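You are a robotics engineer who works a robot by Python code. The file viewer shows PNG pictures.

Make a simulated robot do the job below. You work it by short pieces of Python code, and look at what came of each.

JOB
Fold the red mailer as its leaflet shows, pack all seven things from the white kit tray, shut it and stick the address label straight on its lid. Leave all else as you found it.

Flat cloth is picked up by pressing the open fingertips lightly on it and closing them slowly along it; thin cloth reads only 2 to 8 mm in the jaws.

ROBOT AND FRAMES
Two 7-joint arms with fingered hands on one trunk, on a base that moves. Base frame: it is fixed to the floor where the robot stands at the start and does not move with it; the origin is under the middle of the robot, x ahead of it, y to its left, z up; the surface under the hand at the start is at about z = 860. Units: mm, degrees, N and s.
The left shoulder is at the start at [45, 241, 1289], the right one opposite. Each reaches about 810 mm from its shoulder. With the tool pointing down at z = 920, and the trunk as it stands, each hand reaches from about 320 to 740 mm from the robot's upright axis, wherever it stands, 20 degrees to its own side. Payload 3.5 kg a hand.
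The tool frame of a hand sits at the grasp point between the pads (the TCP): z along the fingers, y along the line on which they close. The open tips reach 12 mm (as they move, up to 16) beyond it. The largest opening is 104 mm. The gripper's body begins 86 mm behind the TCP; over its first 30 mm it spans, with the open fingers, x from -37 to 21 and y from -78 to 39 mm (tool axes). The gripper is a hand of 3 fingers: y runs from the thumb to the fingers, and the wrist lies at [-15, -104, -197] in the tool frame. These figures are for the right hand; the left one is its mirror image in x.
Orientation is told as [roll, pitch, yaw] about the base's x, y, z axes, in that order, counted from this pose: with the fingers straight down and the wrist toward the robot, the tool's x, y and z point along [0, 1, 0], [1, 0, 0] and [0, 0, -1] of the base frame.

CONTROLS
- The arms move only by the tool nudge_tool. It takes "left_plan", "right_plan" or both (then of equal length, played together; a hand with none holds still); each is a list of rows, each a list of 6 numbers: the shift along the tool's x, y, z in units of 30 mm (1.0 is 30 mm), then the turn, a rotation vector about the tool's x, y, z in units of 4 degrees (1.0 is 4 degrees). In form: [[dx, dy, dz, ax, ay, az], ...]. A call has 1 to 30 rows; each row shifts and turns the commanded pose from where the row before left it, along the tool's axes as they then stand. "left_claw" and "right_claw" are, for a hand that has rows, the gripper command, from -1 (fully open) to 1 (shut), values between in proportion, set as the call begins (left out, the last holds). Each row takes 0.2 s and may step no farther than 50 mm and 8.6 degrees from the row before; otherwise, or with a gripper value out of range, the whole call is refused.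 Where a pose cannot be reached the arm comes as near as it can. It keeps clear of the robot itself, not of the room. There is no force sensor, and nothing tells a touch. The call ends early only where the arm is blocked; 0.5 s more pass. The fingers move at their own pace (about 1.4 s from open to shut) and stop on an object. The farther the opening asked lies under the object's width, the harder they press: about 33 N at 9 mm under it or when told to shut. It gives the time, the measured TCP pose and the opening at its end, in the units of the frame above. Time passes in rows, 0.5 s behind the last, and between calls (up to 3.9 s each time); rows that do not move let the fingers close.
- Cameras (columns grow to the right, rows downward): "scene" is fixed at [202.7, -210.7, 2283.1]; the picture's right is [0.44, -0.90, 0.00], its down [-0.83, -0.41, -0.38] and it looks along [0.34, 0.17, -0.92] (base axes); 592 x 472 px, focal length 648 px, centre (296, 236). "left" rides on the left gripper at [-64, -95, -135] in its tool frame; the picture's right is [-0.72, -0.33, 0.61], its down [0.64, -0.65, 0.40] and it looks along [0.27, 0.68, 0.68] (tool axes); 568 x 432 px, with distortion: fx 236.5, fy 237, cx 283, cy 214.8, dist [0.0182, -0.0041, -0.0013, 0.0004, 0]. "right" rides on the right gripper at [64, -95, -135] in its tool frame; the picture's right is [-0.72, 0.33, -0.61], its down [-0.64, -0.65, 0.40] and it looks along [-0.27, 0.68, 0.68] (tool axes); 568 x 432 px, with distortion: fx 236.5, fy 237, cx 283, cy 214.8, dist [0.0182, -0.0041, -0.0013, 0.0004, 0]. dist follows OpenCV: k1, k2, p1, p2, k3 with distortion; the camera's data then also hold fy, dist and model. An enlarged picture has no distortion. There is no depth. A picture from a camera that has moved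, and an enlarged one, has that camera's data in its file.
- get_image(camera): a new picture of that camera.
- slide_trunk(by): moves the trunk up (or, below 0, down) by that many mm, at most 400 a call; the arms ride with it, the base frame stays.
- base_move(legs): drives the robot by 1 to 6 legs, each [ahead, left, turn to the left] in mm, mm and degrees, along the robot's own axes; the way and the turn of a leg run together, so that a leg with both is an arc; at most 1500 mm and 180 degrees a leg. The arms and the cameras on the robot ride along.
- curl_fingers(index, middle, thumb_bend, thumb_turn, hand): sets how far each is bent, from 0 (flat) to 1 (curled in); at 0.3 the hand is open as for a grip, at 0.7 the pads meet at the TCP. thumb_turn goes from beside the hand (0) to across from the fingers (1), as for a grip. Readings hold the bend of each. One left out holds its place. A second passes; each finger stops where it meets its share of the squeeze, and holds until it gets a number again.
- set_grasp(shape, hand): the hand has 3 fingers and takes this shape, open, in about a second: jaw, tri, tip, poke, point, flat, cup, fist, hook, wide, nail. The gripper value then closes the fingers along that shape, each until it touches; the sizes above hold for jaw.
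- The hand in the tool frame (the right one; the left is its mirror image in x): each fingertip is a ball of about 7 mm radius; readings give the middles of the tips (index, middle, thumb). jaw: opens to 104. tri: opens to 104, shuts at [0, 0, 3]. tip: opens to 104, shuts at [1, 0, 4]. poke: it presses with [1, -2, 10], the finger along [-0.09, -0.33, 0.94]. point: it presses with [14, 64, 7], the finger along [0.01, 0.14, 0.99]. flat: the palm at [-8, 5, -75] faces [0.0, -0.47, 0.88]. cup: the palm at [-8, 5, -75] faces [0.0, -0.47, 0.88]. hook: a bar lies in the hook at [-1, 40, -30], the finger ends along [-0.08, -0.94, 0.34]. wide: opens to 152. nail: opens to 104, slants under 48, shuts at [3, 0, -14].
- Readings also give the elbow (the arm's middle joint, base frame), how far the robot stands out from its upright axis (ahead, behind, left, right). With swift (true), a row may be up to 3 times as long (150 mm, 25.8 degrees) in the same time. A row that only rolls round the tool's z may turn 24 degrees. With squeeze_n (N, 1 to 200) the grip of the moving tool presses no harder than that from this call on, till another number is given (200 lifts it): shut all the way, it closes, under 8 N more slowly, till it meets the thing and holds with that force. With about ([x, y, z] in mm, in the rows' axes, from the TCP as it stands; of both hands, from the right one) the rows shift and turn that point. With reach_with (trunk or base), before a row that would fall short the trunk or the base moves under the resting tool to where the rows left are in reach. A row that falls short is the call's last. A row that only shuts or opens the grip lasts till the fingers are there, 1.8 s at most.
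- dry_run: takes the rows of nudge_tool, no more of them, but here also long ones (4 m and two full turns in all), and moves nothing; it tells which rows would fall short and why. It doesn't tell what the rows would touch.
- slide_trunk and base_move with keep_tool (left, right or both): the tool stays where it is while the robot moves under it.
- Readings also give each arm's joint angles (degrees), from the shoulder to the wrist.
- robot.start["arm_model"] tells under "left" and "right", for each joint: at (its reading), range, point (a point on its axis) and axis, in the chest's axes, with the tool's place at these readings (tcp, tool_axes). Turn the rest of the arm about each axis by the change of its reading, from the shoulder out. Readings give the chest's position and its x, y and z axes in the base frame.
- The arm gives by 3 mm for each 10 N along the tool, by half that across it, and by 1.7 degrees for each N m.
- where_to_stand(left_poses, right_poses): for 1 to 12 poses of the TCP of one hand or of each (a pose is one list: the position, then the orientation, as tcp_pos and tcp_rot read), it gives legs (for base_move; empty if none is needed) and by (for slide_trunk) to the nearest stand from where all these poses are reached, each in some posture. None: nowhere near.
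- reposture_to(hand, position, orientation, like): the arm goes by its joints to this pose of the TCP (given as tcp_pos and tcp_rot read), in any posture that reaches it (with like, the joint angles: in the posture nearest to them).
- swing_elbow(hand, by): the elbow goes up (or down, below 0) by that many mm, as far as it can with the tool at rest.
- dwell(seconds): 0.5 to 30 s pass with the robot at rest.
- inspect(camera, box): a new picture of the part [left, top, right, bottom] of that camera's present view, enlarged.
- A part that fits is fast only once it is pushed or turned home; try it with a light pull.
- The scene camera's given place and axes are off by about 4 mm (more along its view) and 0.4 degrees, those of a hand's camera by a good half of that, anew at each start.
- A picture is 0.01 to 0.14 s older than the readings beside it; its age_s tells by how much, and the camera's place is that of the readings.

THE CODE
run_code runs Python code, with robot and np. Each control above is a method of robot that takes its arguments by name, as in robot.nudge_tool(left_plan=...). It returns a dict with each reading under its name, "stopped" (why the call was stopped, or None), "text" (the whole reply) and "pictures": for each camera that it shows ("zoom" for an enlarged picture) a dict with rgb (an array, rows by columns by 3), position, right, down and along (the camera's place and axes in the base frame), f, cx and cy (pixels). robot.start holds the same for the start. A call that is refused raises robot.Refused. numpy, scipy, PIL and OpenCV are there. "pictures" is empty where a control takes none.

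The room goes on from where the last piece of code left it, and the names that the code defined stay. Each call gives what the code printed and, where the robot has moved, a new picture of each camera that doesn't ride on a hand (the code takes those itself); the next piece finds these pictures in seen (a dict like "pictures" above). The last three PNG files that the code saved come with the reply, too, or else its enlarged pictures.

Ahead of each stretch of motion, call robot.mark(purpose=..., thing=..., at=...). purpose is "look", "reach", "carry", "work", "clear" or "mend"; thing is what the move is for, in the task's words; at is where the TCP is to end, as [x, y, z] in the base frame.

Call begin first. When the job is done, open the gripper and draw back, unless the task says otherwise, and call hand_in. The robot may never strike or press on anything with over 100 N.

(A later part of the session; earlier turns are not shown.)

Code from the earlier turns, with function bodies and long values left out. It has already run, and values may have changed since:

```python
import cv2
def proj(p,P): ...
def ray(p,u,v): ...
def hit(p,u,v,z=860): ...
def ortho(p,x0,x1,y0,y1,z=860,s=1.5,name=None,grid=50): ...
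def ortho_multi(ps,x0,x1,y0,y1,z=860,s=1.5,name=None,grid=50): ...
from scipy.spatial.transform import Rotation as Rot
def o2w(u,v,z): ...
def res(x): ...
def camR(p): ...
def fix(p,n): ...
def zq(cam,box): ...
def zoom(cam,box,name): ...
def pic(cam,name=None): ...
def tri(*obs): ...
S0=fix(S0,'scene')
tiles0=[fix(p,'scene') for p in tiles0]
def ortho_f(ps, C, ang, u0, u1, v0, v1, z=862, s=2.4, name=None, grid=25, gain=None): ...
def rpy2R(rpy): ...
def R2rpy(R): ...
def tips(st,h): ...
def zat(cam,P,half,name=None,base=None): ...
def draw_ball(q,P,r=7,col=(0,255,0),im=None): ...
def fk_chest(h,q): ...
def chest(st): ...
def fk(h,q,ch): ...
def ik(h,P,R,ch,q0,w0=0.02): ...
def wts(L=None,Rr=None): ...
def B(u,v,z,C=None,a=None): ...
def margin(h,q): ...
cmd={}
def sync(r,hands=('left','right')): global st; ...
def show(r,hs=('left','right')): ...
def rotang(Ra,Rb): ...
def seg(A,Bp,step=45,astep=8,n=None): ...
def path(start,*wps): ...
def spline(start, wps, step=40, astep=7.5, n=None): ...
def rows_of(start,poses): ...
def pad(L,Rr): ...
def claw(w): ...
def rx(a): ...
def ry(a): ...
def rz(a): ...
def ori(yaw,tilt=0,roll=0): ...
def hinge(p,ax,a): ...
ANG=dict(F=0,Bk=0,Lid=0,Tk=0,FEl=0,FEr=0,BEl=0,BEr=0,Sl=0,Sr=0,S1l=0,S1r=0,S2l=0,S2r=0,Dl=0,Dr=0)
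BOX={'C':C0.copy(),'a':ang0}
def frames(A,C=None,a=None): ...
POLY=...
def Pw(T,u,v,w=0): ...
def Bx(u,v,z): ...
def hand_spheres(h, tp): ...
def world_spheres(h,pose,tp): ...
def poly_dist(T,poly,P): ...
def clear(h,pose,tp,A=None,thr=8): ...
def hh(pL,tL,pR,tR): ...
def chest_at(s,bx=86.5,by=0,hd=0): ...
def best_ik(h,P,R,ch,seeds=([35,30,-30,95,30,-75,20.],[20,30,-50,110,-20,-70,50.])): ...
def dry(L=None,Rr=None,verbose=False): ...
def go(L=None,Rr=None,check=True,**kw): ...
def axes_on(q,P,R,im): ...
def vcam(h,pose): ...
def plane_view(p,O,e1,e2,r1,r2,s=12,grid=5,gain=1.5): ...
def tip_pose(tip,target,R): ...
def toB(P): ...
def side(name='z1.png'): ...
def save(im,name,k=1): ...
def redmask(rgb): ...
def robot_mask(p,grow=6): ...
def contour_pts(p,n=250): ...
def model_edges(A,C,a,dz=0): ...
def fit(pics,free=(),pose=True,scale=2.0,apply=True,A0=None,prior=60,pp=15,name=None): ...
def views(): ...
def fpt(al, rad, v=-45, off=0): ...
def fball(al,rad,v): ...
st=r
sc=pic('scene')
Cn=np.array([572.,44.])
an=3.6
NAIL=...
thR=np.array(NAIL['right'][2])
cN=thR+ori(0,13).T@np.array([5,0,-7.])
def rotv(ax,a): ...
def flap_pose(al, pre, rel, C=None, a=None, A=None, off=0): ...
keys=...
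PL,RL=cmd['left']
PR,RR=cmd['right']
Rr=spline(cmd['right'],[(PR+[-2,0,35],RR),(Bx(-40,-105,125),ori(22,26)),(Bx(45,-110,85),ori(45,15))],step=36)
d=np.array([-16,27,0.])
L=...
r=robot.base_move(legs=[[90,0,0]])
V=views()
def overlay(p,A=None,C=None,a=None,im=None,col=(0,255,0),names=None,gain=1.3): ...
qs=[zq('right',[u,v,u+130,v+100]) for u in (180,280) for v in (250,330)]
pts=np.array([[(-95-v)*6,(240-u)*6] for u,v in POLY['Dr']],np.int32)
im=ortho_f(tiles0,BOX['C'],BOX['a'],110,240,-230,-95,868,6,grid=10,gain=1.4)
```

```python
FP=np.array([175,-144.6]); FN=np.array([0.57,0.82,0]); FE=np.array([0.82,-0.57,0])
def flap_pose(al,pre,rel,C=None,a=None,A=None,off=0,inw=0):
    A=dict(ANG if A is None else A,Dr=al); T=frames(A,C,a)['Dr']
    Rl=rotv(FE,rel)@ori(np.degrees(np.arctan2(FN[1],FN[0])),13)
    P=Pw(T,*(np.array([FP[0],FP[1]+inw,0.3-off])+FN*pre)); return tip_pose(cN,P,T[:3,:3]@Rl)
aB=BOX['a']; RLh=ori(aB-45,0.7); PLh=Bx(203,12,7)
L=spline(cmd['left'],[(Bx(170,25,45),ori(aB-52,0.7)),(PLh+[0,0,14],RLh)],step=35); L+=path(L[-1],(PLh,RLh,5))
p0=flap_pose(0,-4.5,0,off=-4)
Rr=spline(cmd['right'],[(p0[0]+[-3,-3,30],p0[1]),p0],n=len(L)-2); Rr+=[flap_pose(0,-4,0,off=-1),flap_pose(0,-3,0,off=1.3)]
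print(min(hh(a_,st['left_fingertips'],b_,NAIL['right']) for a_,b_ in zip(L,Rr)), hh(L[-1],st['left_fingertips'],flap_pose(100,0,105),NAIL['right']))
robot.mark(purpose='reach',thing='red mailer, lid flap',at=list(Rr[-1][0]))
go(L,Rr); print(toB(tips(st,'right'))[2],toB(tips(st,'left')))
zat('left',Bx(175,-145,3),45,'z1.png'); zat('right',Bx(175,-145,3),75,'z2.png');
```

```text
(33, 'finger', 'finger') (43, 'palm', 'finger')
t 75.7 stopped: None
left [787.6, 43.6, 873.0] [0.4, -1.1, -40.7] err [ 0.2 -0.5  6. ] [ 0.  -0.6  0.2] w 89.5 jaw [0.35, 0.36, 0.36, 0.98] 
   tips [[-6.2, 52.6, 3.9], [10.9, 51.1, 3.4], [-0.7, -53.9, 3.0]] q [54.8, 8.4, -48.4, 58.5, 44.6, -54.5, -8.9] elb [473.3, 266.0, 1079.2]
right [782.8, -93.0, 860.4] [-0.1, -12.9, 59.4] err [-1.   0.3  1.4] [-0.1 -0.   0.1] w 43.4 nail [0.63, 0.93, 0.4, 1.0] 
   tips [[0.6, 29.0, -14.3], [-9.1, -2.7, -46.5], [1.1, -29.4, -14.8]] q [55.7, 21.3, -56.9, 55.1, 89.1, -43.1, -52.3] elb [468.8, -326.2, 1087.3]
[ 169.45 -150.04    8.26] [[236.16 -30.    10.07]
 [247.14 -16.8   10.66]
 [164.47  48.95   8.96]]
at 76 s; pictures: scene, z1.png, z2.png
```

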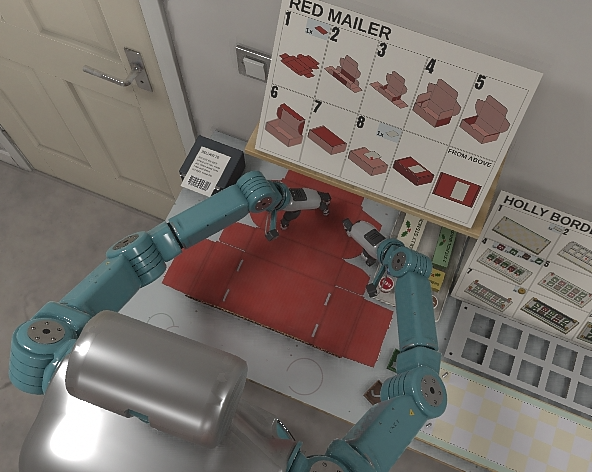

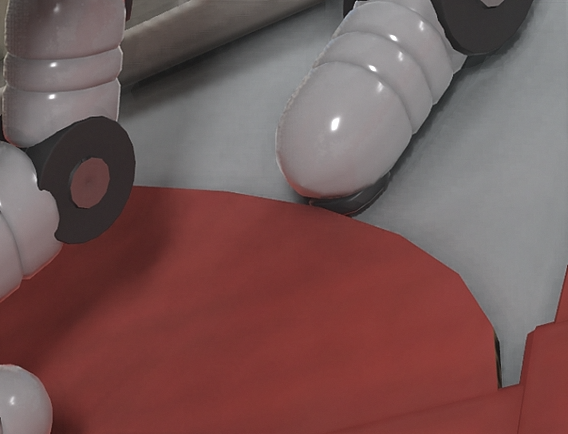

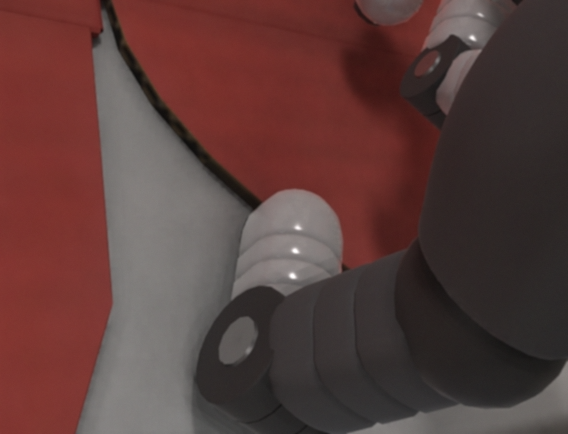

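```python
Rr=[flap_pose(0,1,0,off=1.3),flap_pose(0,5,0,off=1.3),flap_pose(0,5,0,off=1.3)]
Rr+=[flap_pose(al,5,rel) for al,rel in ((3,3),(7,10),(12,19),(17,28),(23,37),(29,45),(35,52))]
robot.mark(purpose='work',thing='red mailer, lid flap',at=list(Rr[-1][0]))
go(None,Rr); print(toB(tips(st,'right'))[2],st['left_tcp_pos'])
zat('left',Bx(175,-135,23),70,'z1.png'); zat('right',Bx(175,-135,23),110,'z2.png');
```

```text
t 78.1 stopped: None
right [778.6, -82.5, 891.0] [-23.1, -32.6, 77.4] err [-3.  -3.7  0.1] [-0.3 -0.1 -0.1] w 43.6 nail [0.63, 0.93, 0.42, 1.0] 
   tips [[0.6, 29.0, -14.3], [-9.1, -2.7, -46.5], [1.3, -27.6, -16.7]] q [39.9, 22.8, -39.0, 66.1, 105.0, -37.4, -94.8] elb [416.5, -337.7, 1035.7]
[ 168.73 -141.34   28.64] [787.5, 43.9, 873.4]
at 78 s; pictures: scene, z1.png, z2.png
```

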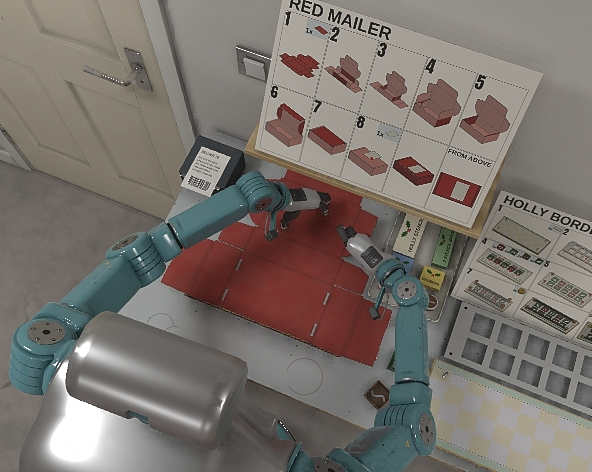

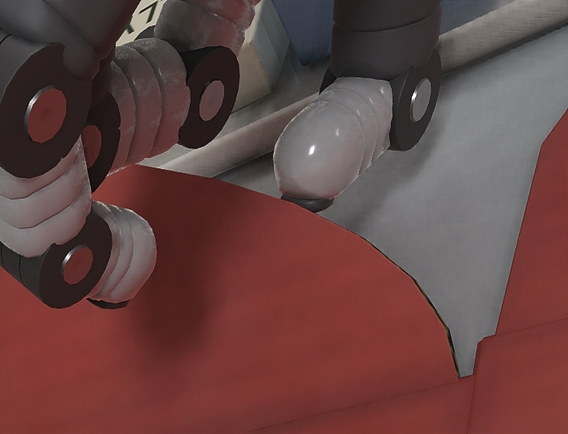

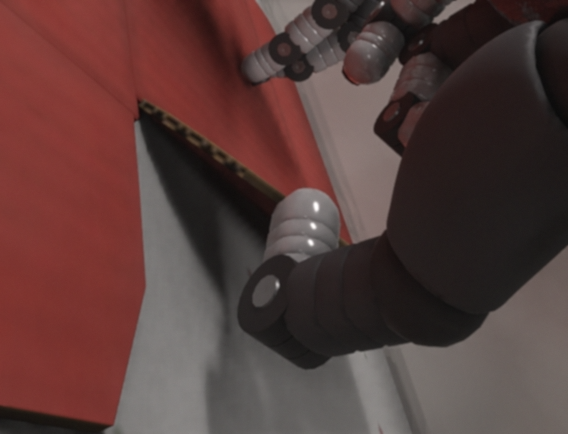

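```python
aB=BOX['a']
def slerpR(Ra,Rb,f): return Ra@Rot.from_rotvec(Rot.from_matrix(Ra.T@Rb).as_rotvec()*f).as_matrix()
Ra=flap_pose(50,5,67)[1]; Rb=rz(aB)@ry(-28)@ori(92,26)
Rr=[flap_pose(42,5,59),flap_pose(50,5,67)]
for al,pre in ((59,4.5),(68,4.5),(77,4),(86,4.5),(94,6.5),(100,9),(103,11)):
    p=flap_pose(al,pre,0); c=p[0]+p[1]@cN; Rr.append(tip_pose(cN,c,slerpR(Ra,Rb,min(1,(al-50)/45))))
print([hh(cmd['left'],st['left_fingertips'],p,NAIL['right'])[0] for p in Rr], clear('right',Rr[-1],NAIL['right'],dict(ANG,Dr=103)))
Rr+=[Rr[-1]]*8
robot.mark(purpose='work',thing='red mailer, lid flap',at=list(Rr[-1][0]))
go(None,Rr); print(toB(tips(st,'right'))[2],st['left_tcp_pos'])
q=zat('left',Bx(205,-115,30),110); save(overlay(q,dict(ANG,Dr=103),names=['Dr','Lid']),'z1.png',1.5); pic('right','z2.png');
```

```text
[49, 49, 47, 45, 45, 44, 44, 42, 40] Dr-tipT:-0.7
t 81.8 stopped: None
right [767.9, -40.6, 897.1] [-30.5, -21.9, 108.7] err [-0.9 -0.7  1.6] [ 0.1 -0.1 -0. ] w 43.8 nail [0.63, 0.93, 0.41, 1.0] 
   tips [[0.6, 29.0, -14.3], [-9.1, -2.7, -46.5], [1.7, -30.1, -15.0]] q [54.6, 13.6, -44.0, 44.7, 106.7, -63.1, -117.6] elb [472.6, -292.1, 1083.0]
[ 176.85 -104.74   37.06] [789.3, 43.4, 873.9]
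at 82 s; pictures: scene, z1.png, z2.png
```

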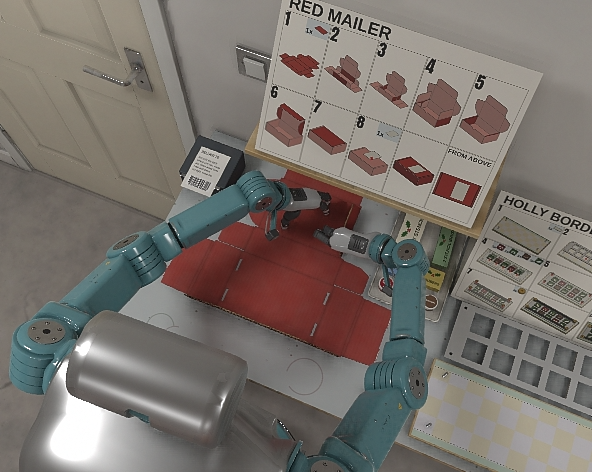

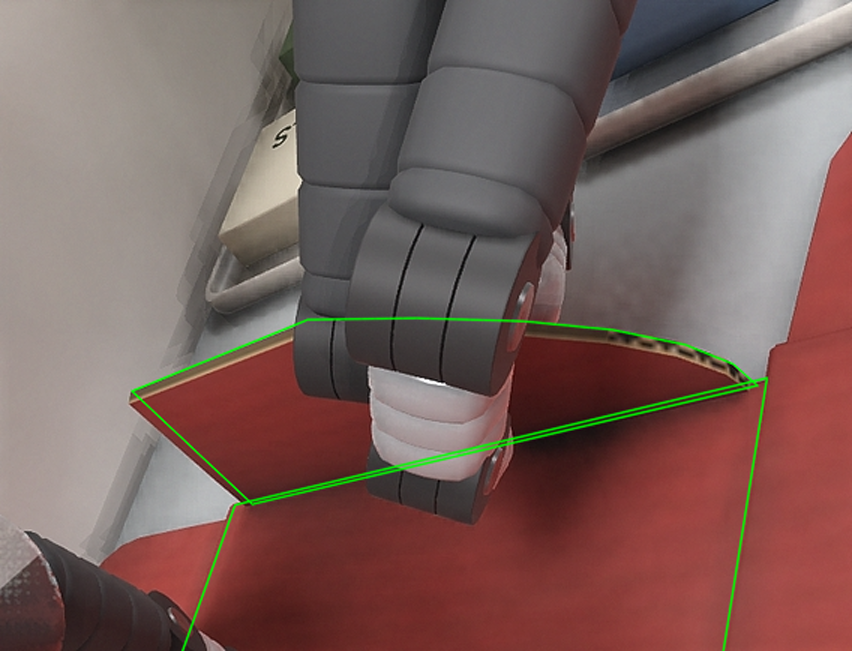

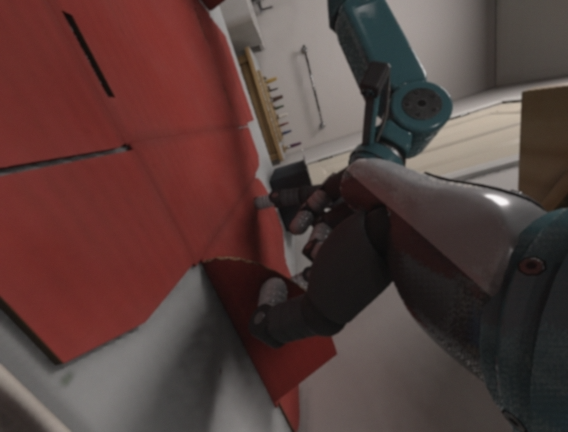

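```python
aB=BOX['a']; PR,RR=cmd['right']; PL,RL=cmd['left']
Rg=rz(aB)@ry(-12)@ori(90,25); Pg=Bx(212,-118.4,39.5)-Rg[:,2]*3.5
pre=(Pg-Rg[:,2]*42,Rg)
Rr=spline(cmd['right'],[(PR+[0,-18,10],RR),(PR+[10,-38,32],slerpR(RR,Rg,.5)),pre],step=22)
RLh=ori(aB-70,0.7); PLh=Bx(-18,210,6.5)
L=[cmd['left']]*2+spline(cmd['left'],[(PL+[-6,4,24],RL),(Bx(90,115,48),ori(aB-58,0.7)),(PLh+[4,-4,24],RLh),(PLh+[0,0,10],RLh)],step=45); L+=path(L[-1],(PLh,RLh,5))
robot.mark(purpose='reach',thing='red mailer, lid flap and side panel',at=list(pre[0]))
go(L,Rr,lc=claw(72))
r=robot.set_grasp(shape='jaw',hand='right'); st=r; show(r,['right'])
V=views(); fit(V,['F','Dr'],A0=dict(ANG,Dr=42)); save(overlay(V[2]),'z1.png',1.6); save(overlay(V[1]),'z2.png',1.6)
```

```text
DRY: right hand would fall short: row 4 (row 4: the arm is stretched; short by 15.0 mm and 3.0 degrees; the last pose is in reach with the trunk moved by -150.0 mm; with reach_with the robot looks for a place from which the rows are in reach)
left fingertips at the last pose, as now bent (base frame): [[568.0, 176.0, 864.0], [584.0, 183.0, 864.0], [531.0, 274.0, 863.0]]
right fingertips at the last pose, as now bent (base frame): [[790.0, -85.0, 965.0], [799.0, -127.0, 983.0], [799.0, -138.0, 942.0]]
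Traceback (most recent call last):
  File "code51", line 9, in <module>
    go(L,Rr,lc=claw(72))
    ~~^^^^^^^^^^^^^^^^^^
  File "code26", line 14, in go
    if check and not dry(L,Rr): raise RuntimeError('dry run fails; nothing moved')
                                ^^^^^^^^^^^^^^^^^^^^^^^^^^^^^^^^^^^^^^^^^^^^^^^^^^
RuntimeError: dry run fails; nothing moved
at 82 s; pictures: scene
```

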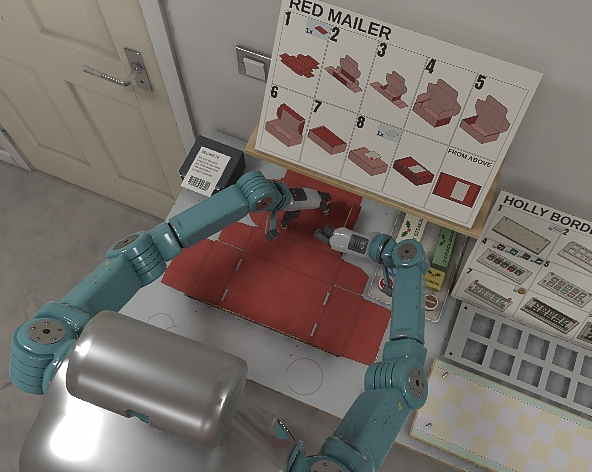

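```python
JAWO={'right':[[6,59,3],[-11,59,4],[0,-59,2]],'left':[[-6,59,3],[11,59,4],[0,-59,2]]}
def jaw(h,w):
    s=1 if h=='right' else -1; y=w/2+7; return [[6*s,y,4],[-11*s,y,4],[0,-y,3]]
Rg=rz(aB)@ry(-28)@ori(90,22); Pg=Bx(208,-118.4,39.5)-Rg[:,2]*3.5
pre=(Pg-Rg[:,2]*44,Rg); ch=chest(st)
for p in (pre,(Pg,Rg)):
    q,e=best_ik('right',*p,ch,seeds=[st['right_joint angles']]); print(q.round(),round(e,1),clear('right',p,jaw('right',104 if p is pre else 70),dict(ANG,Dr=42),thr=10))
def swing(th,lam,roll,phi=85,tilt=12,up=208,rp=40):
    A=dict(ANG,Bk=th,Lid=lam,Dr=phi); T=frames(A)['Dr']; R=rz(BOX['a'])@ry(roll)@ori(90,tilt)
    return (Pw(T,up,-104.7-rp)-R[:,2]*3.5,R),A
for th,lam,roll in ((0,0,-28),(30,20,-30),(60,30,-36),(90,24,-44),(110,17,-50),(122,11,-54),(133,4,-56)):
    p,A=swing(th,lam,roll); q,e=best_ik('right',*p,ch,seeds=[q]); print(th,toB(p[0]).round(),q.round(),round(e,1),'|',clear('right',p,jaw('right',2),A,thr=6),'| L',clear('left',(PLh,RLh),jaw('left',72),A,thr=12).replace('table','').count('D'))
print(clear('left',(PLh,RLh),jaw('left',72),A,thr=15))
```

```text
[  56.   23.  -43.   55.  106.  -65. -109.] 0.0 
[  60.   14.  -43.   35.  107.  -66. -121.] 0.0 Dr-tipT:8.8
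0 [ 206. -109.   44.] [  58.   18.  -50.   52.   95.  -56. -101.] 0.0 | Dr-tipI:-0.1 Dr-tipM:0.6 Dr-thumb:5.6 Dr-tipT:0.2 | L 0
30 [ 143. -109.  113.] [ 53.  33. -50.  87.  87. -54. -77.] 0.0 | Dr-tipI:0.4 Dr-tipM:-0.1 Dr-thumb:5.6 Dr-tipT:0.2 | L 0
60 [  67. -109.  128.] [ 43.  44. -47. 113.  76. -48. -65.] 0.0 | Dr-palm:2.0 Dr-tipI:0.6 Dr-tipM:-0.6 Dr-thumb:5.9 Dr-tipT:0.2 | L 0
90 [   9. -109.  115.] [ 28.  51. -45. 127.  62. -38. -62.] 0.0 | Dr-palm:-0.4 Dr-tipI:0.6 Dr-tipM:-0.8 Dr-tipT:0.1 | L 0
110 [ -23. -109.   96.] [ 17.  53. -44. 132.  50. -30. -63.] 0.0 | Dr-palm:-1.5 Dr-tipI:0.6 Dr-tipM:-0.8 Dr-tipT:0.1 | L 0
122 [ -38. -109.   82.] [  9.  54. -43. 132.  43. -25. -65.] 0.0 | Dr-palm:-2.1 Dr-tipI:0.6 Dr-tipM:-0.8 Dr-tipT:0.1 | L 1
133 [ -50. -109.   68.] [  5.  54. -43. 132.  40. -21. -67.] 0.0 | F-finger:3.1 Dr-palm:-2.7 Dr-tipI:0.6 Dr-tipM:-0.8 Dr-tipT:0.1 | L 2
BEl-finger:4.7 Dl-palm:10.2 Dl-finger:9.7 Sl-finger:9.1 Sl-tipI:-5.6 Sl-tipM:-5.6 S1l-tipI:10.4 S1l-tipM:4.7 S2l-tipM:11.3 S2l-thumb:7.1 S2l-tipT:-5.6 table-finger:10.7 table-tipI:-4.0 table-tipM:-4.0 table-thumb:8.7 table-tipT:-4.0
at 82 s; pictures: none, as the robot has not moved
```

```python
Rg=rz(aB)@ry(-30)@ori(90,22); Pg=Bx(211,-118.4,39.5)-Rg[:,2]*3.5; pre=(Pg-Rg[:,2]*44,Rg)
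Rr=spline(cmd['right'],[(PR+[0,-18,8],RR),(PR+[5,-48,26],slerpR(RR,Rg,.5)),pre],step=22)
robot.mark(purpose='reach',thing='red mailer, lid flap and side panel',at=list(pre[0]))
go(L,Rr,lc=claw(72))
r=robot.set_grasp(shape='jaw',hand='right'); st=r; show(r,['right'])
V=views(); fit(V,['F','Dr'],A0=dict(ANG,Dr=42)); save(overlay(V[2]),'z1.png',1.6); save(overlay(V[1]),'z2.png',1.6)
```

```text
t 84.8 stopped: None
left [554.2, 225.3, 874.1] [0.2, -0.4, -66.0] err [ 1.4 -0.4  7.6] [ 0.4 -0.1 -0.1] w 73.3 jaw [0.43, 0.43, 0.41, 0.99] 
   tips [[-6.0, 42.3, 4.1], [10.5, 41.7, 4.6], [-0.7, -44.7, 3.1]] q [21.5, 59.5, -39.0, 115.3, 74.0, -53.2, -31.9] elb [296.3, 495.1, 1100.8]
right [783.6, -104.9, 939.5] [-32.1, -18.9, 105.7] err [-0.5 -0.2  1.9] [ 0.  -0.2  0.1] w 43.8 nail [0.63, 0.93, 0.4, 1.0] 
   tips [[0.6, 29.0, -14.3], [-9.1, -2.7, -46.5], [1.7, -30.1, -15.0]] q [55.6, 23.8, -44.0, 55.7, 106.6, -63.0, -110.6] elb [465.3, -344.7, 1097.3]
t 85.7 stopped: None
right [783.4, -104.7, 939.8] [-32.1, -18.9, 105.7] err [-0.7  0.   2.2] [ 0.  -0.2  0.1] w 95.0 jaw [0.32, 0.35, 0.33, 0.97] 
   tips [[5.9, 56.5, 4.6], [-10.8, 51.8, 3.7], [1.0, -57.7, 1.7]] q [55.6, 23.8, -44.0, 55.7, 106.6, -63.0, -110.5] elb [465.3, -344.7, 1097.3]
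fit C [585.5  20. ] a 4.1 {'F': np.float64(80.6), 'Dr': np.float64(42.2)} med 1.23 in 0.67
at 86 s; pictures: scene, z1.png, z2.png
```

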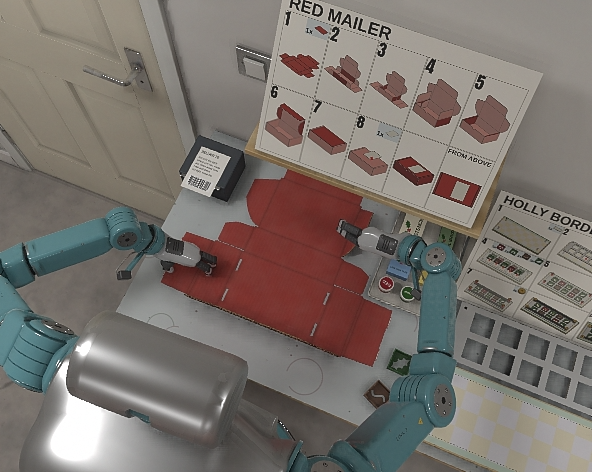

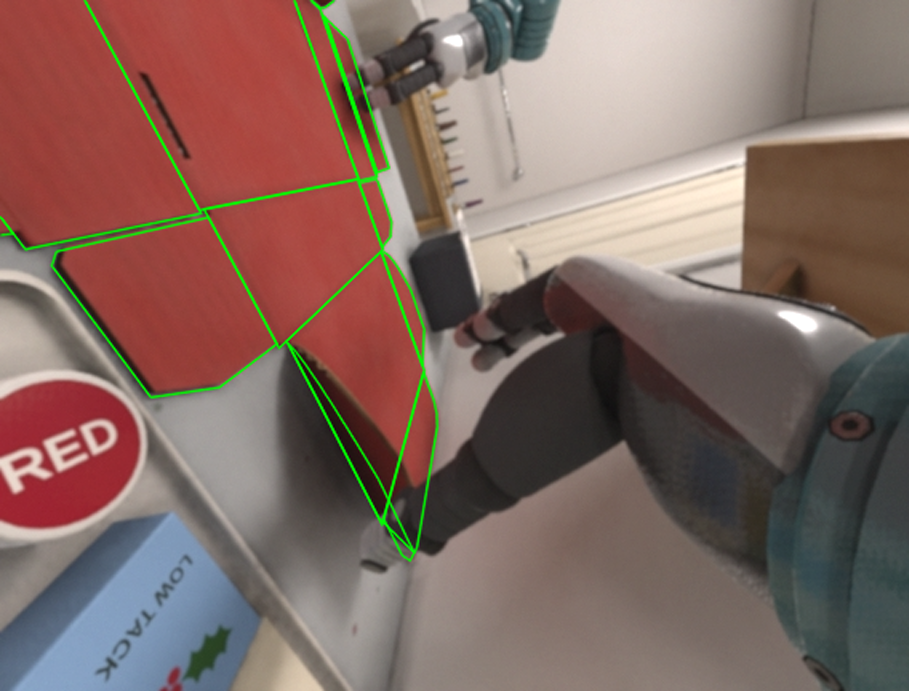

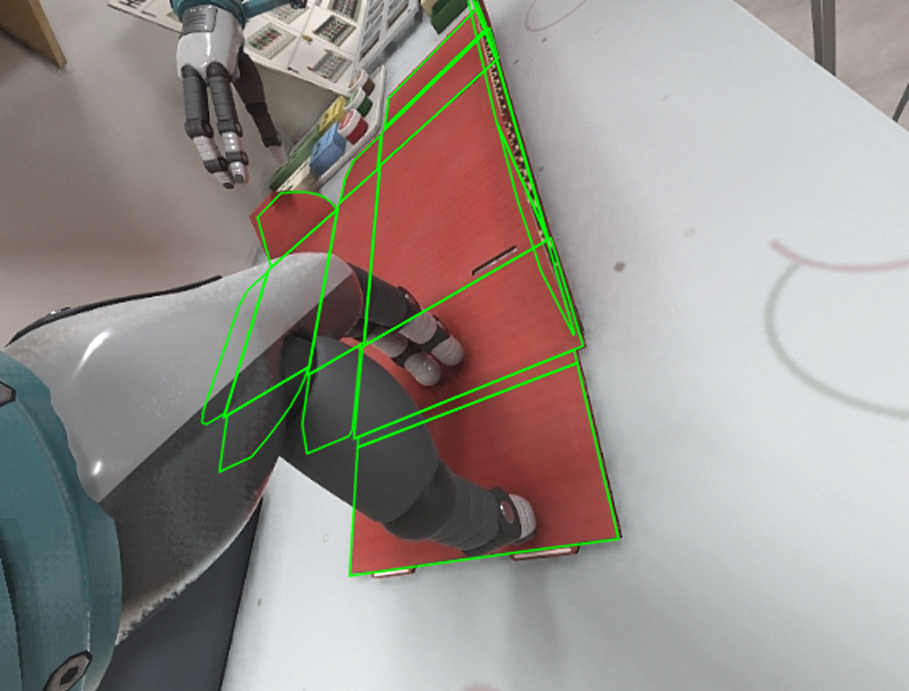

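```python
BOX['C']=np.array([585.7,18.3]); ANG['Dr']=52; ANG['F']=79
Pg=Bx(211,-117.5,39)-Rg[:,2]*3.5
Rr=path(cmd['right'],(Pg,Rg,15)); 
robot.mark(purpose='reach',thing='red mailer, lid flap',at=list(Pg))
go(None,Rr,rc=claw(66),squeeze_n=12)
go(None,[cmd['right']],rc=1); print(toB(tips(st,'right')))
zat('left',Bx(211,-117,39),45,'z1.png'); pic('right','z2.png');
```

```text
t 87.0 stopped: None
right [801.6, -84.1, 903.8] [-32.2, -18.9, 106.0] err [-1.4  1.1  2. ] [ 0.  -0.3  0.4] w 71.0 jaw [0.46, 0.45, 0.4, 0.99] 
   tips [[5.3, 38.4, 4.5], [-11.5, 39.3, 3.5], [0.0, -42.9, 3.5]] q [59.5, 13.8, -42.9, 35.1, 107.1, -64.7, -122.9] elb [485.9, -293.1, 1105.9]
t 90.1 stopped: None
right [801.4, -84.1, 903.6] [-32.1, -19.0, 105.6] err [-1.6  1.1  1.8] [ 0.1 -0.2  0. ] w 1.0 jaw [0.71, 0.72, 0.64, 1.0] 
   tips [[3.3, -0.3, 3.1], [-11.3, -0.5, -0.2], [0.2, -13.5, 3.0]] q [59.4, 13.9, -42.9, 35.3, 107.1, -64.6, -122.6] elb [490.2, -291.2, 1102.9]
[[ 206.47 -116.67   39.36]
 [ 217.6  -118.1    49.28]
 [ 211.6  -128.94   36.7 ]]
at 90 s; pictures: scene, z1.png, z2.png
```

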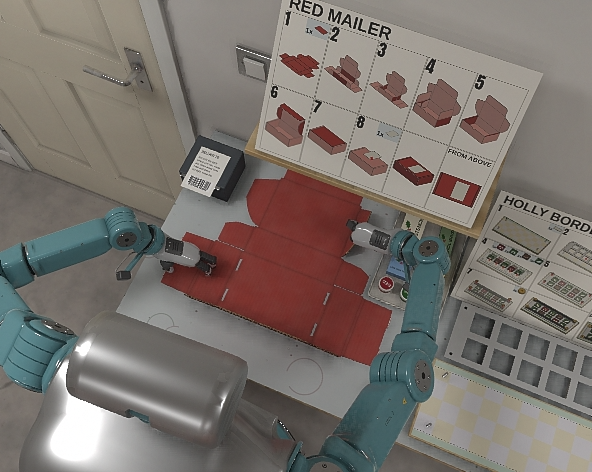

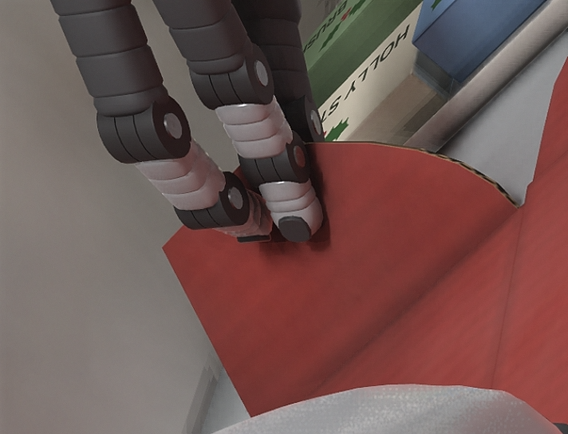

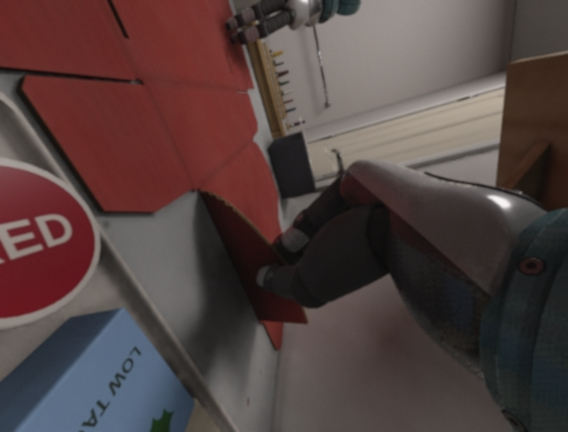

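```python
cP=np.array([-2,-7,2.5])
def swing(th,lam,roll,phi=88,tilt=12,up=212,rp=43):
    A=dict(ANG,Bk=th,Lid=lam,Dr=phi); T=frames(A)['Dr']; R=rz(BOX['a'])@ry(roll)@ori(90,tilt)
    return tip_pose(cP,Pw(T,up,-104.7-rp),R),A
TH=[0,30,60,90,110,122,133]; LAM=[0,21,30,24,17,11,5]; ROLL=[-30,-32,-38,-45,-51,-54,-56]
def sw(th): return swing(th,np.interp(th,TH,LAM),np.interp(th,TH,ROLL),phi=np.interp(th,[0,20],[68,88]),tilt=np.interp(th,[0,25],[22,12]))
Rr=[sw(t)[0] for t in (3,8,14,21,28,35,42,50,58,65)]
robot.mark(purpose='work',thing='red mailer, back wall',at=list(Rr[-1][0]))
go(None,Rr); ANG.update(sw(65)[1])
V=views(); fit(V,['Bk','Lid','Dr','Dl','Tk']); save(overlay(V[0]),'z1.png',1.6); save(overlay(V[1]),'z2.png',1.6); save(overlay(V[2]),'z3.png',1.6)
```

```text
t 92.6 stopped: None
right [645.1, -78.2, 994.6] [-40.4, -9.3, 101.7] err [ 0.4 -0.6  4. ] [ 0.1 -0.6 -0.1] w 0.9 jaw [0.71, 0.72, 0.64, 1.0] 
   tips [[5.1, 0.6, 3.2], [-11.2, 0.0, 0.6], [-2.5, -15.0, 2.5]] q [44.2, 47.4, -52.9, 118.2, 69.6, -41.5, -59.3] elb [390.1, -446.8, 1098.7]
fit C [570.3  18. ] a 0.35 {'Bk': np.float64(64.0), 'Lid': np.float64(11.3), 'Dr': np.float64(91.5), 'Dl': np.float64(-0.3), 'Tk': np.float64(2.5)} med 0.71 in 0.79
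at 93 s; pictures: scene, z1.png, z2.png, z3.png
```

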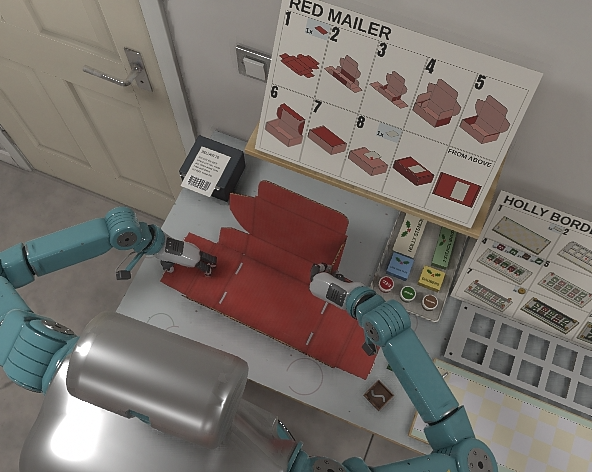

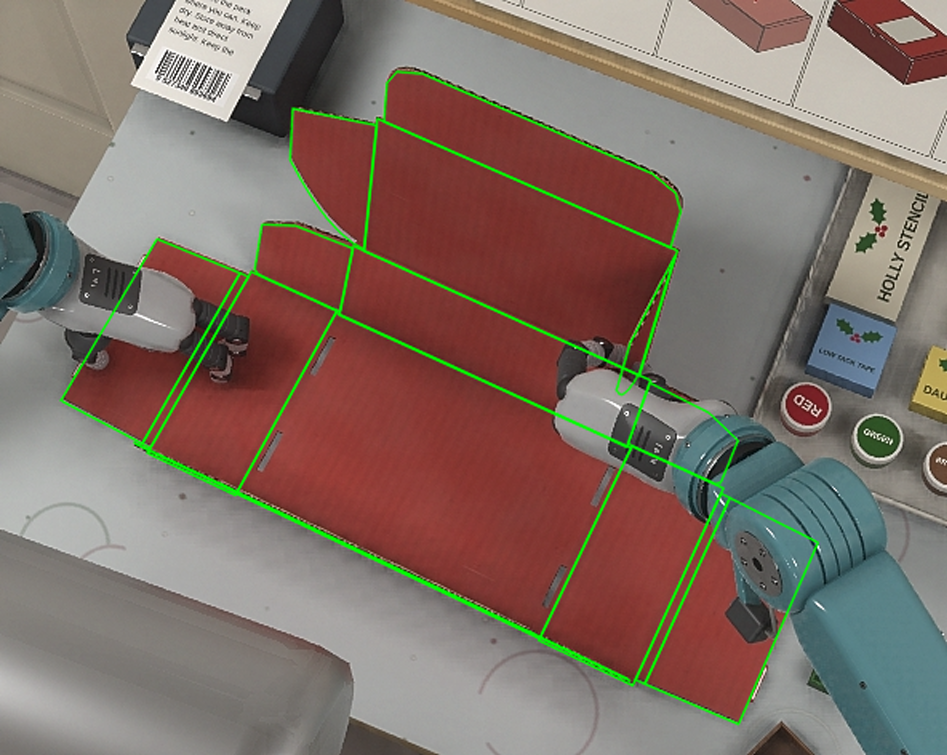

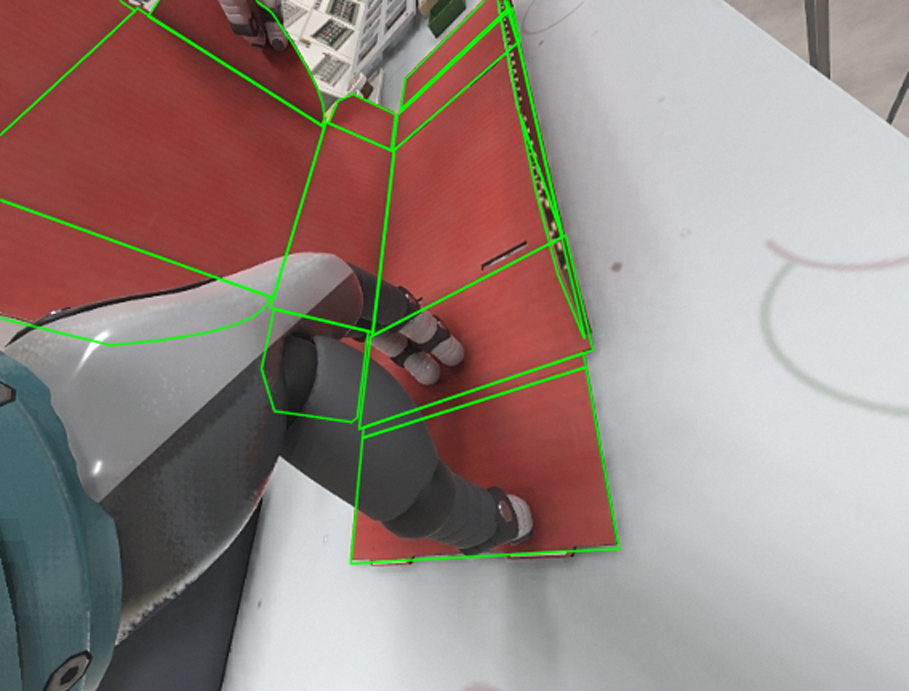

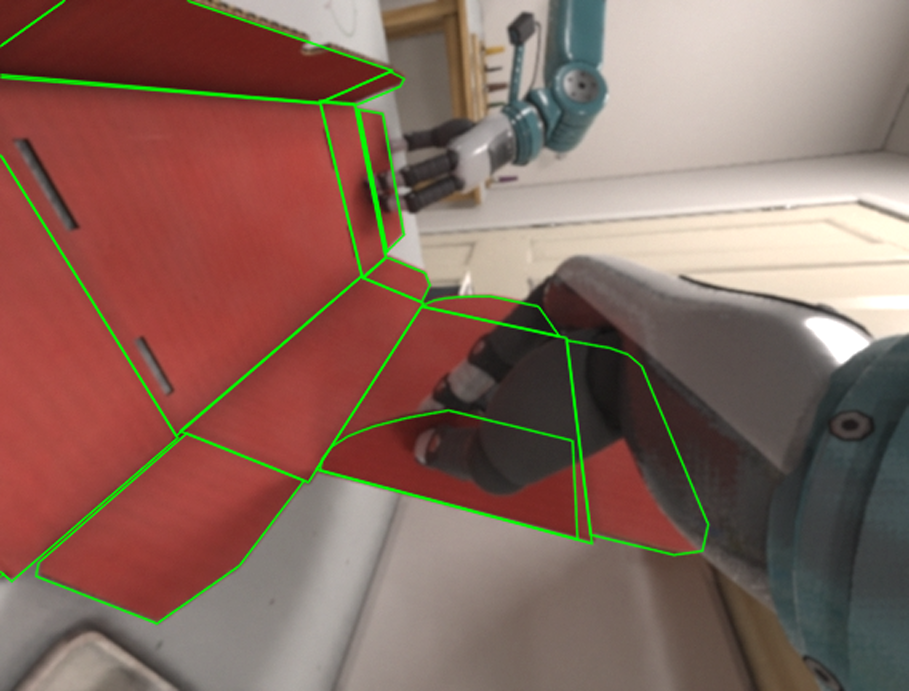

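```python
def meas(h): return np.array(st[h+'_tcp_pos'],float),rpy2R(st[h+'_tcp_rot'])
Pm,Rm=meas('right'); T=frames(ANG)['Dr']; loc=(Pm+Rm@cP-T[:3,3])@T[:3,:3]; print('pinch on flap',loc, toB(tips(st,'left')), st['left_tcp_rot'])
up,rp=loc[0],-104.7-loc[1]
def sw2(th,lam,roll): return swing(th,lam,roll,phi=90,tilt=12,up=up,rp=rp)
PL,RL=cmd['left']; RL2=RL@rx(1.2); print(RL2[:,1])
if RL2[2,1]>RL[2,1]: RL2=RL@rx(-1.2)
L=[(PL+[0,0,-2],RL2),(PL+[0,0,-4.5],RL2)]
Rr=[cmd['right']]*2+[sw2(t,l,ro)[0] for t,l,ro in ((71,12,-41),(78,13,-43),(85,13,-45),(92,13,-47),(100,13,-49))]
robot.mark(purpose='work',thing='red mailer, back wall',at=list(Rr[-1][0]))
go(L,Rr,squeeze_n=8); ANG.update(sw2(100,13,-49)[1])
V=views(); fit(V,['Bk','Lid','Dr','Dl','Tk']); save(overlay(V[0]),'z1.png',1.6); save(overlay(V[1]),'z2.png',1.6); save(overlay(V[2]),'z3.png',1.6)
```

```text
pinch on flap [ 204.51 -147.67    0.89] [[ -4.36 164.6   11.81]
 [ 11.08 169.71  12.16]
 [-32.73 246.35  11.87]] [0.1, -0.7, -66.4]
[ 0.41 -0.91 -0.01]
t 94.6 stopped: None
left [554.8, 223.8, 874.7] [0.5, -0.3, -65.9] err [ 2.  -1.9 12.7] [-0.5 -0.8 -0. ] w 70.1 jaw [0.42, 0.43, 0.43, 0.98] 
   tips [[-4.8, 44.1, 4.1], [10.7, 41.9, 3.1], [-1.4, -43.9, 3.4]] q [21.7, 59.1, -39.2, 115.4, 73.0, -53.4, -31.2] elb [302.0, 491.0, 1106.8]
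right [563.4, -81.0, 972.0] [-49.9, -8.1, 99.4] err [-2.1 -0.6  2.6] [ 0.3 -0.2 -0.1] w 0.0 jaw [0.71, 0.72, 0.65, 1.0] 
   tips [[6.9, -2.2, 3.4], [-10.1, -0.1, 1.5], [-0.1, -15.3, 3.5]] q [21.3, 52.8, -49.3, 136.5, 33.4, -34.5, -43.0] elb [310.1, -468.8, 1071.3]
fit C [569.8  18.6] a 0.22 {'Bk': np.float64(103.2), 'Lid': np.float64(4.7), 'Dr': np.float64(107.4), 'Dl': np.float64(-1.1), 'Tk': np.float64(0.5)} med 0.77 in 0.72
at 95 s; pictures: scene, z1.png, z2.png, z3.png
```

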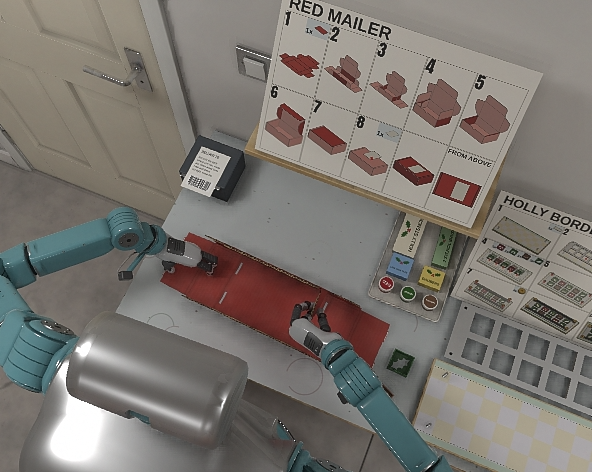

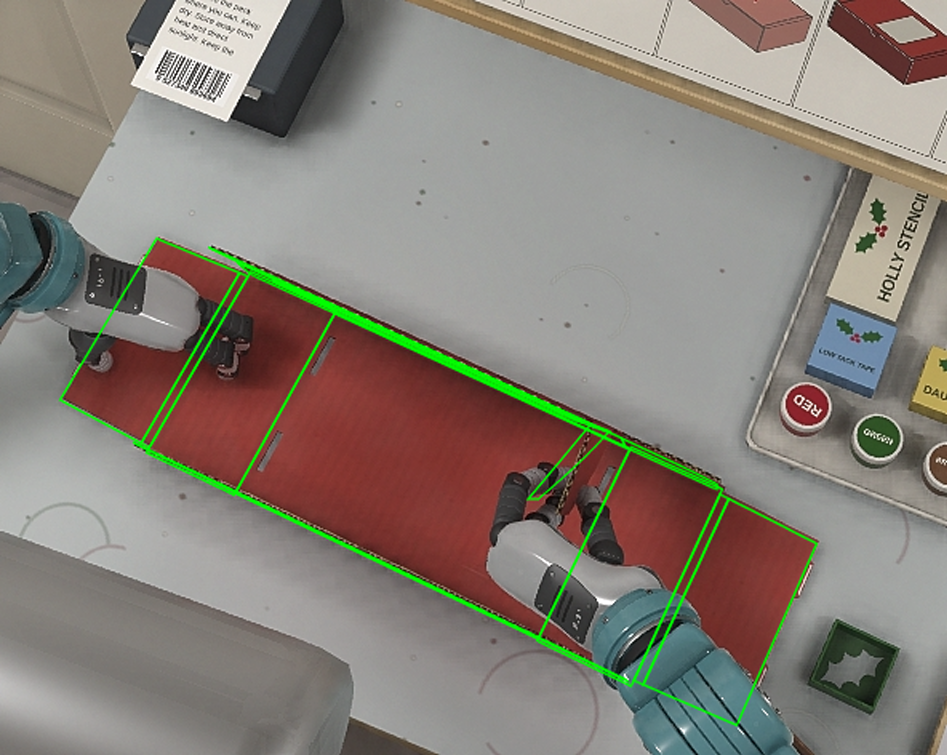

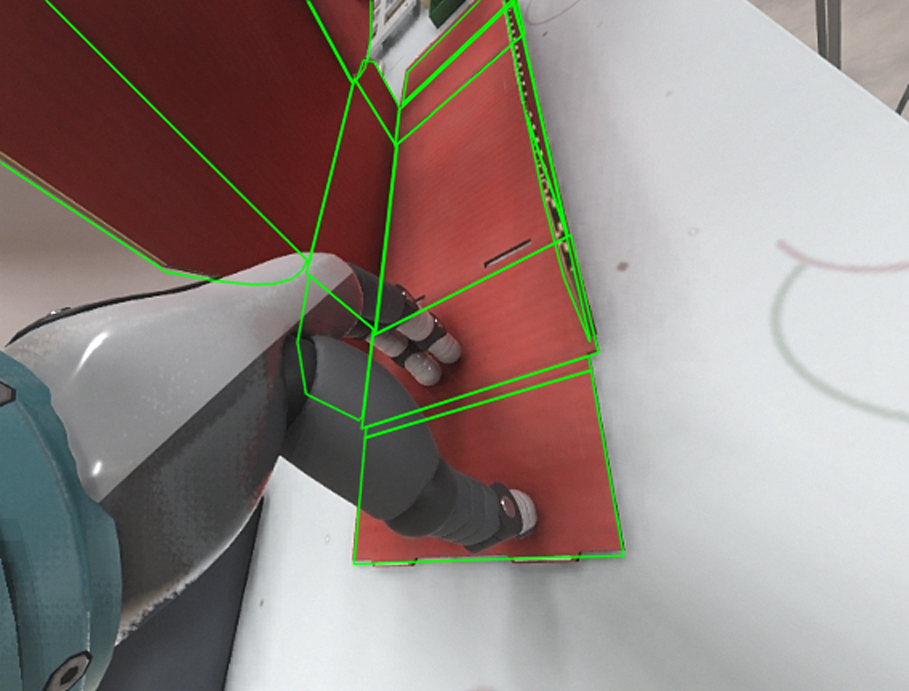

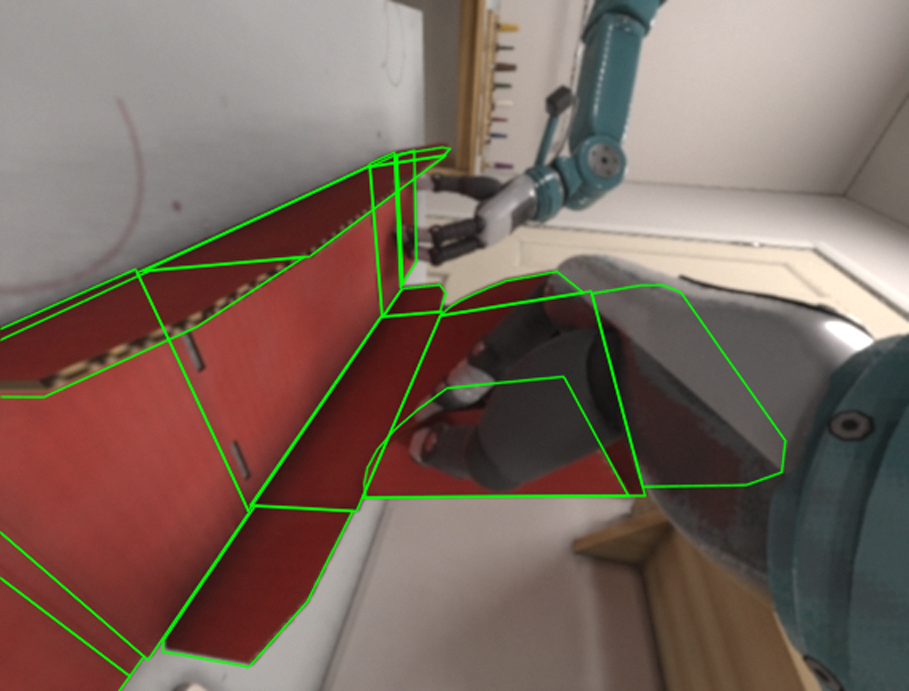

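```python
ANG['Dr']=90
Pm,Rm=meas('right'); T=frames(ANG)['Dr']; loc=(Pm+Rm@cP-T[:3,3])@T[:3,:3]; print('pinch on flap',loc)
up,rp=loc[0],-104.7-loc[1]
def sw2(th,lam,roll,tilt): return swing(th,lam,roll,phi=90,tilt=tilt,up=up,rp=rp)
S=[sw2(*a) for a in ((110,6,-49,15),(117,6,-50,18),(123,6,-50,20),(128,6,-51,22),(132,6,-51,23))]
for p,A in S[-2:]: print(clear('right',p,jaw('right',2),A,thr=6),'| L',clear('left',cmd['left'],st['left_fingertips'],A,thr=8))
Rr=[s[0] for s in S]
robot.mark(purpose='work',thing='red mailer, back wall',at=list(Rr[-1][0]))
go(None,Rr); ANG.update(S[-1][1])
V=views(); fit(V,['Bk','Lid','F','Dl','Tk']); save(overlay(V[0]),'z1.png',1.6); save(overlay(V[1]),'z2.png',1.6); save(overlay(V[2]),'z3.png',1.6)
```

```text
pinch on flap [ 202.93 -149.71   -1.22]
Dr-palm:-3.5 Dr-finger:5.5 Dr-thumb:1.5 Dr-tipT:-7.1 | L BEl-finger:5.8 Sl-finger:3.5 Sl-tipI:-4.5 Sl-tipM:-5.5 S1l-tipM:4.8 S2l-thumb:3.4 S2l-tipT:-6.0 table-finger:5.1 table-tipI:-9.5 table-tipM:-8.5 table-thumb:5.0 table-tipT:-8.0
F-finger:-0.8 FEr-thumb:5.0 Dr-palm:-4.3 Dr-finger:3.1 Dr-thumb:1.7 Dr-tipT:-7.1 | L BEl-finger:1.4 Sl-finger:3.5 Sl-tipI:-4.5 Sl-tipM:-5.5 S1l-tipM:4.8 S2l-thumb:3.4 S2l-tipT:-6.0 table-finger:5.1 table-tipI:-9.5 table-tipM:-8.5 table-thumb:5.0 table-tipT:-8.0
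t 96.2 stopped: None
right [518.9, -82.0, 922.8] [-53.8, -13.9, 108.1] err [ 0.2 -1.2  2.6] [-0.2 -0.6 -0.5] w 0.0 jaw [0.7, 0.72, 0.65, 1.0] 
   tips [[7.1, 0.6, 3.9], [-10.1, -0.1, 1.5], [-2.3, -15.9, 2.4]] q [19.7, 60.7, -63.2, 129.3, 38.7, -7.1, -56.0] elb [291.4, -490.5, 1100.2]
fit C [570.6  18.4] a 0.2 {'Bk': np.float64(130.8), 'Lid': np.float64(2.7), 'F': np.float64(76.7), 'Dl': np.float64(2.0), 'Tk': np.float64(-2.1)} med 0.74 in 0.78
at 96 s; pictures: scene, z1.png, z2.png, z3.png
```

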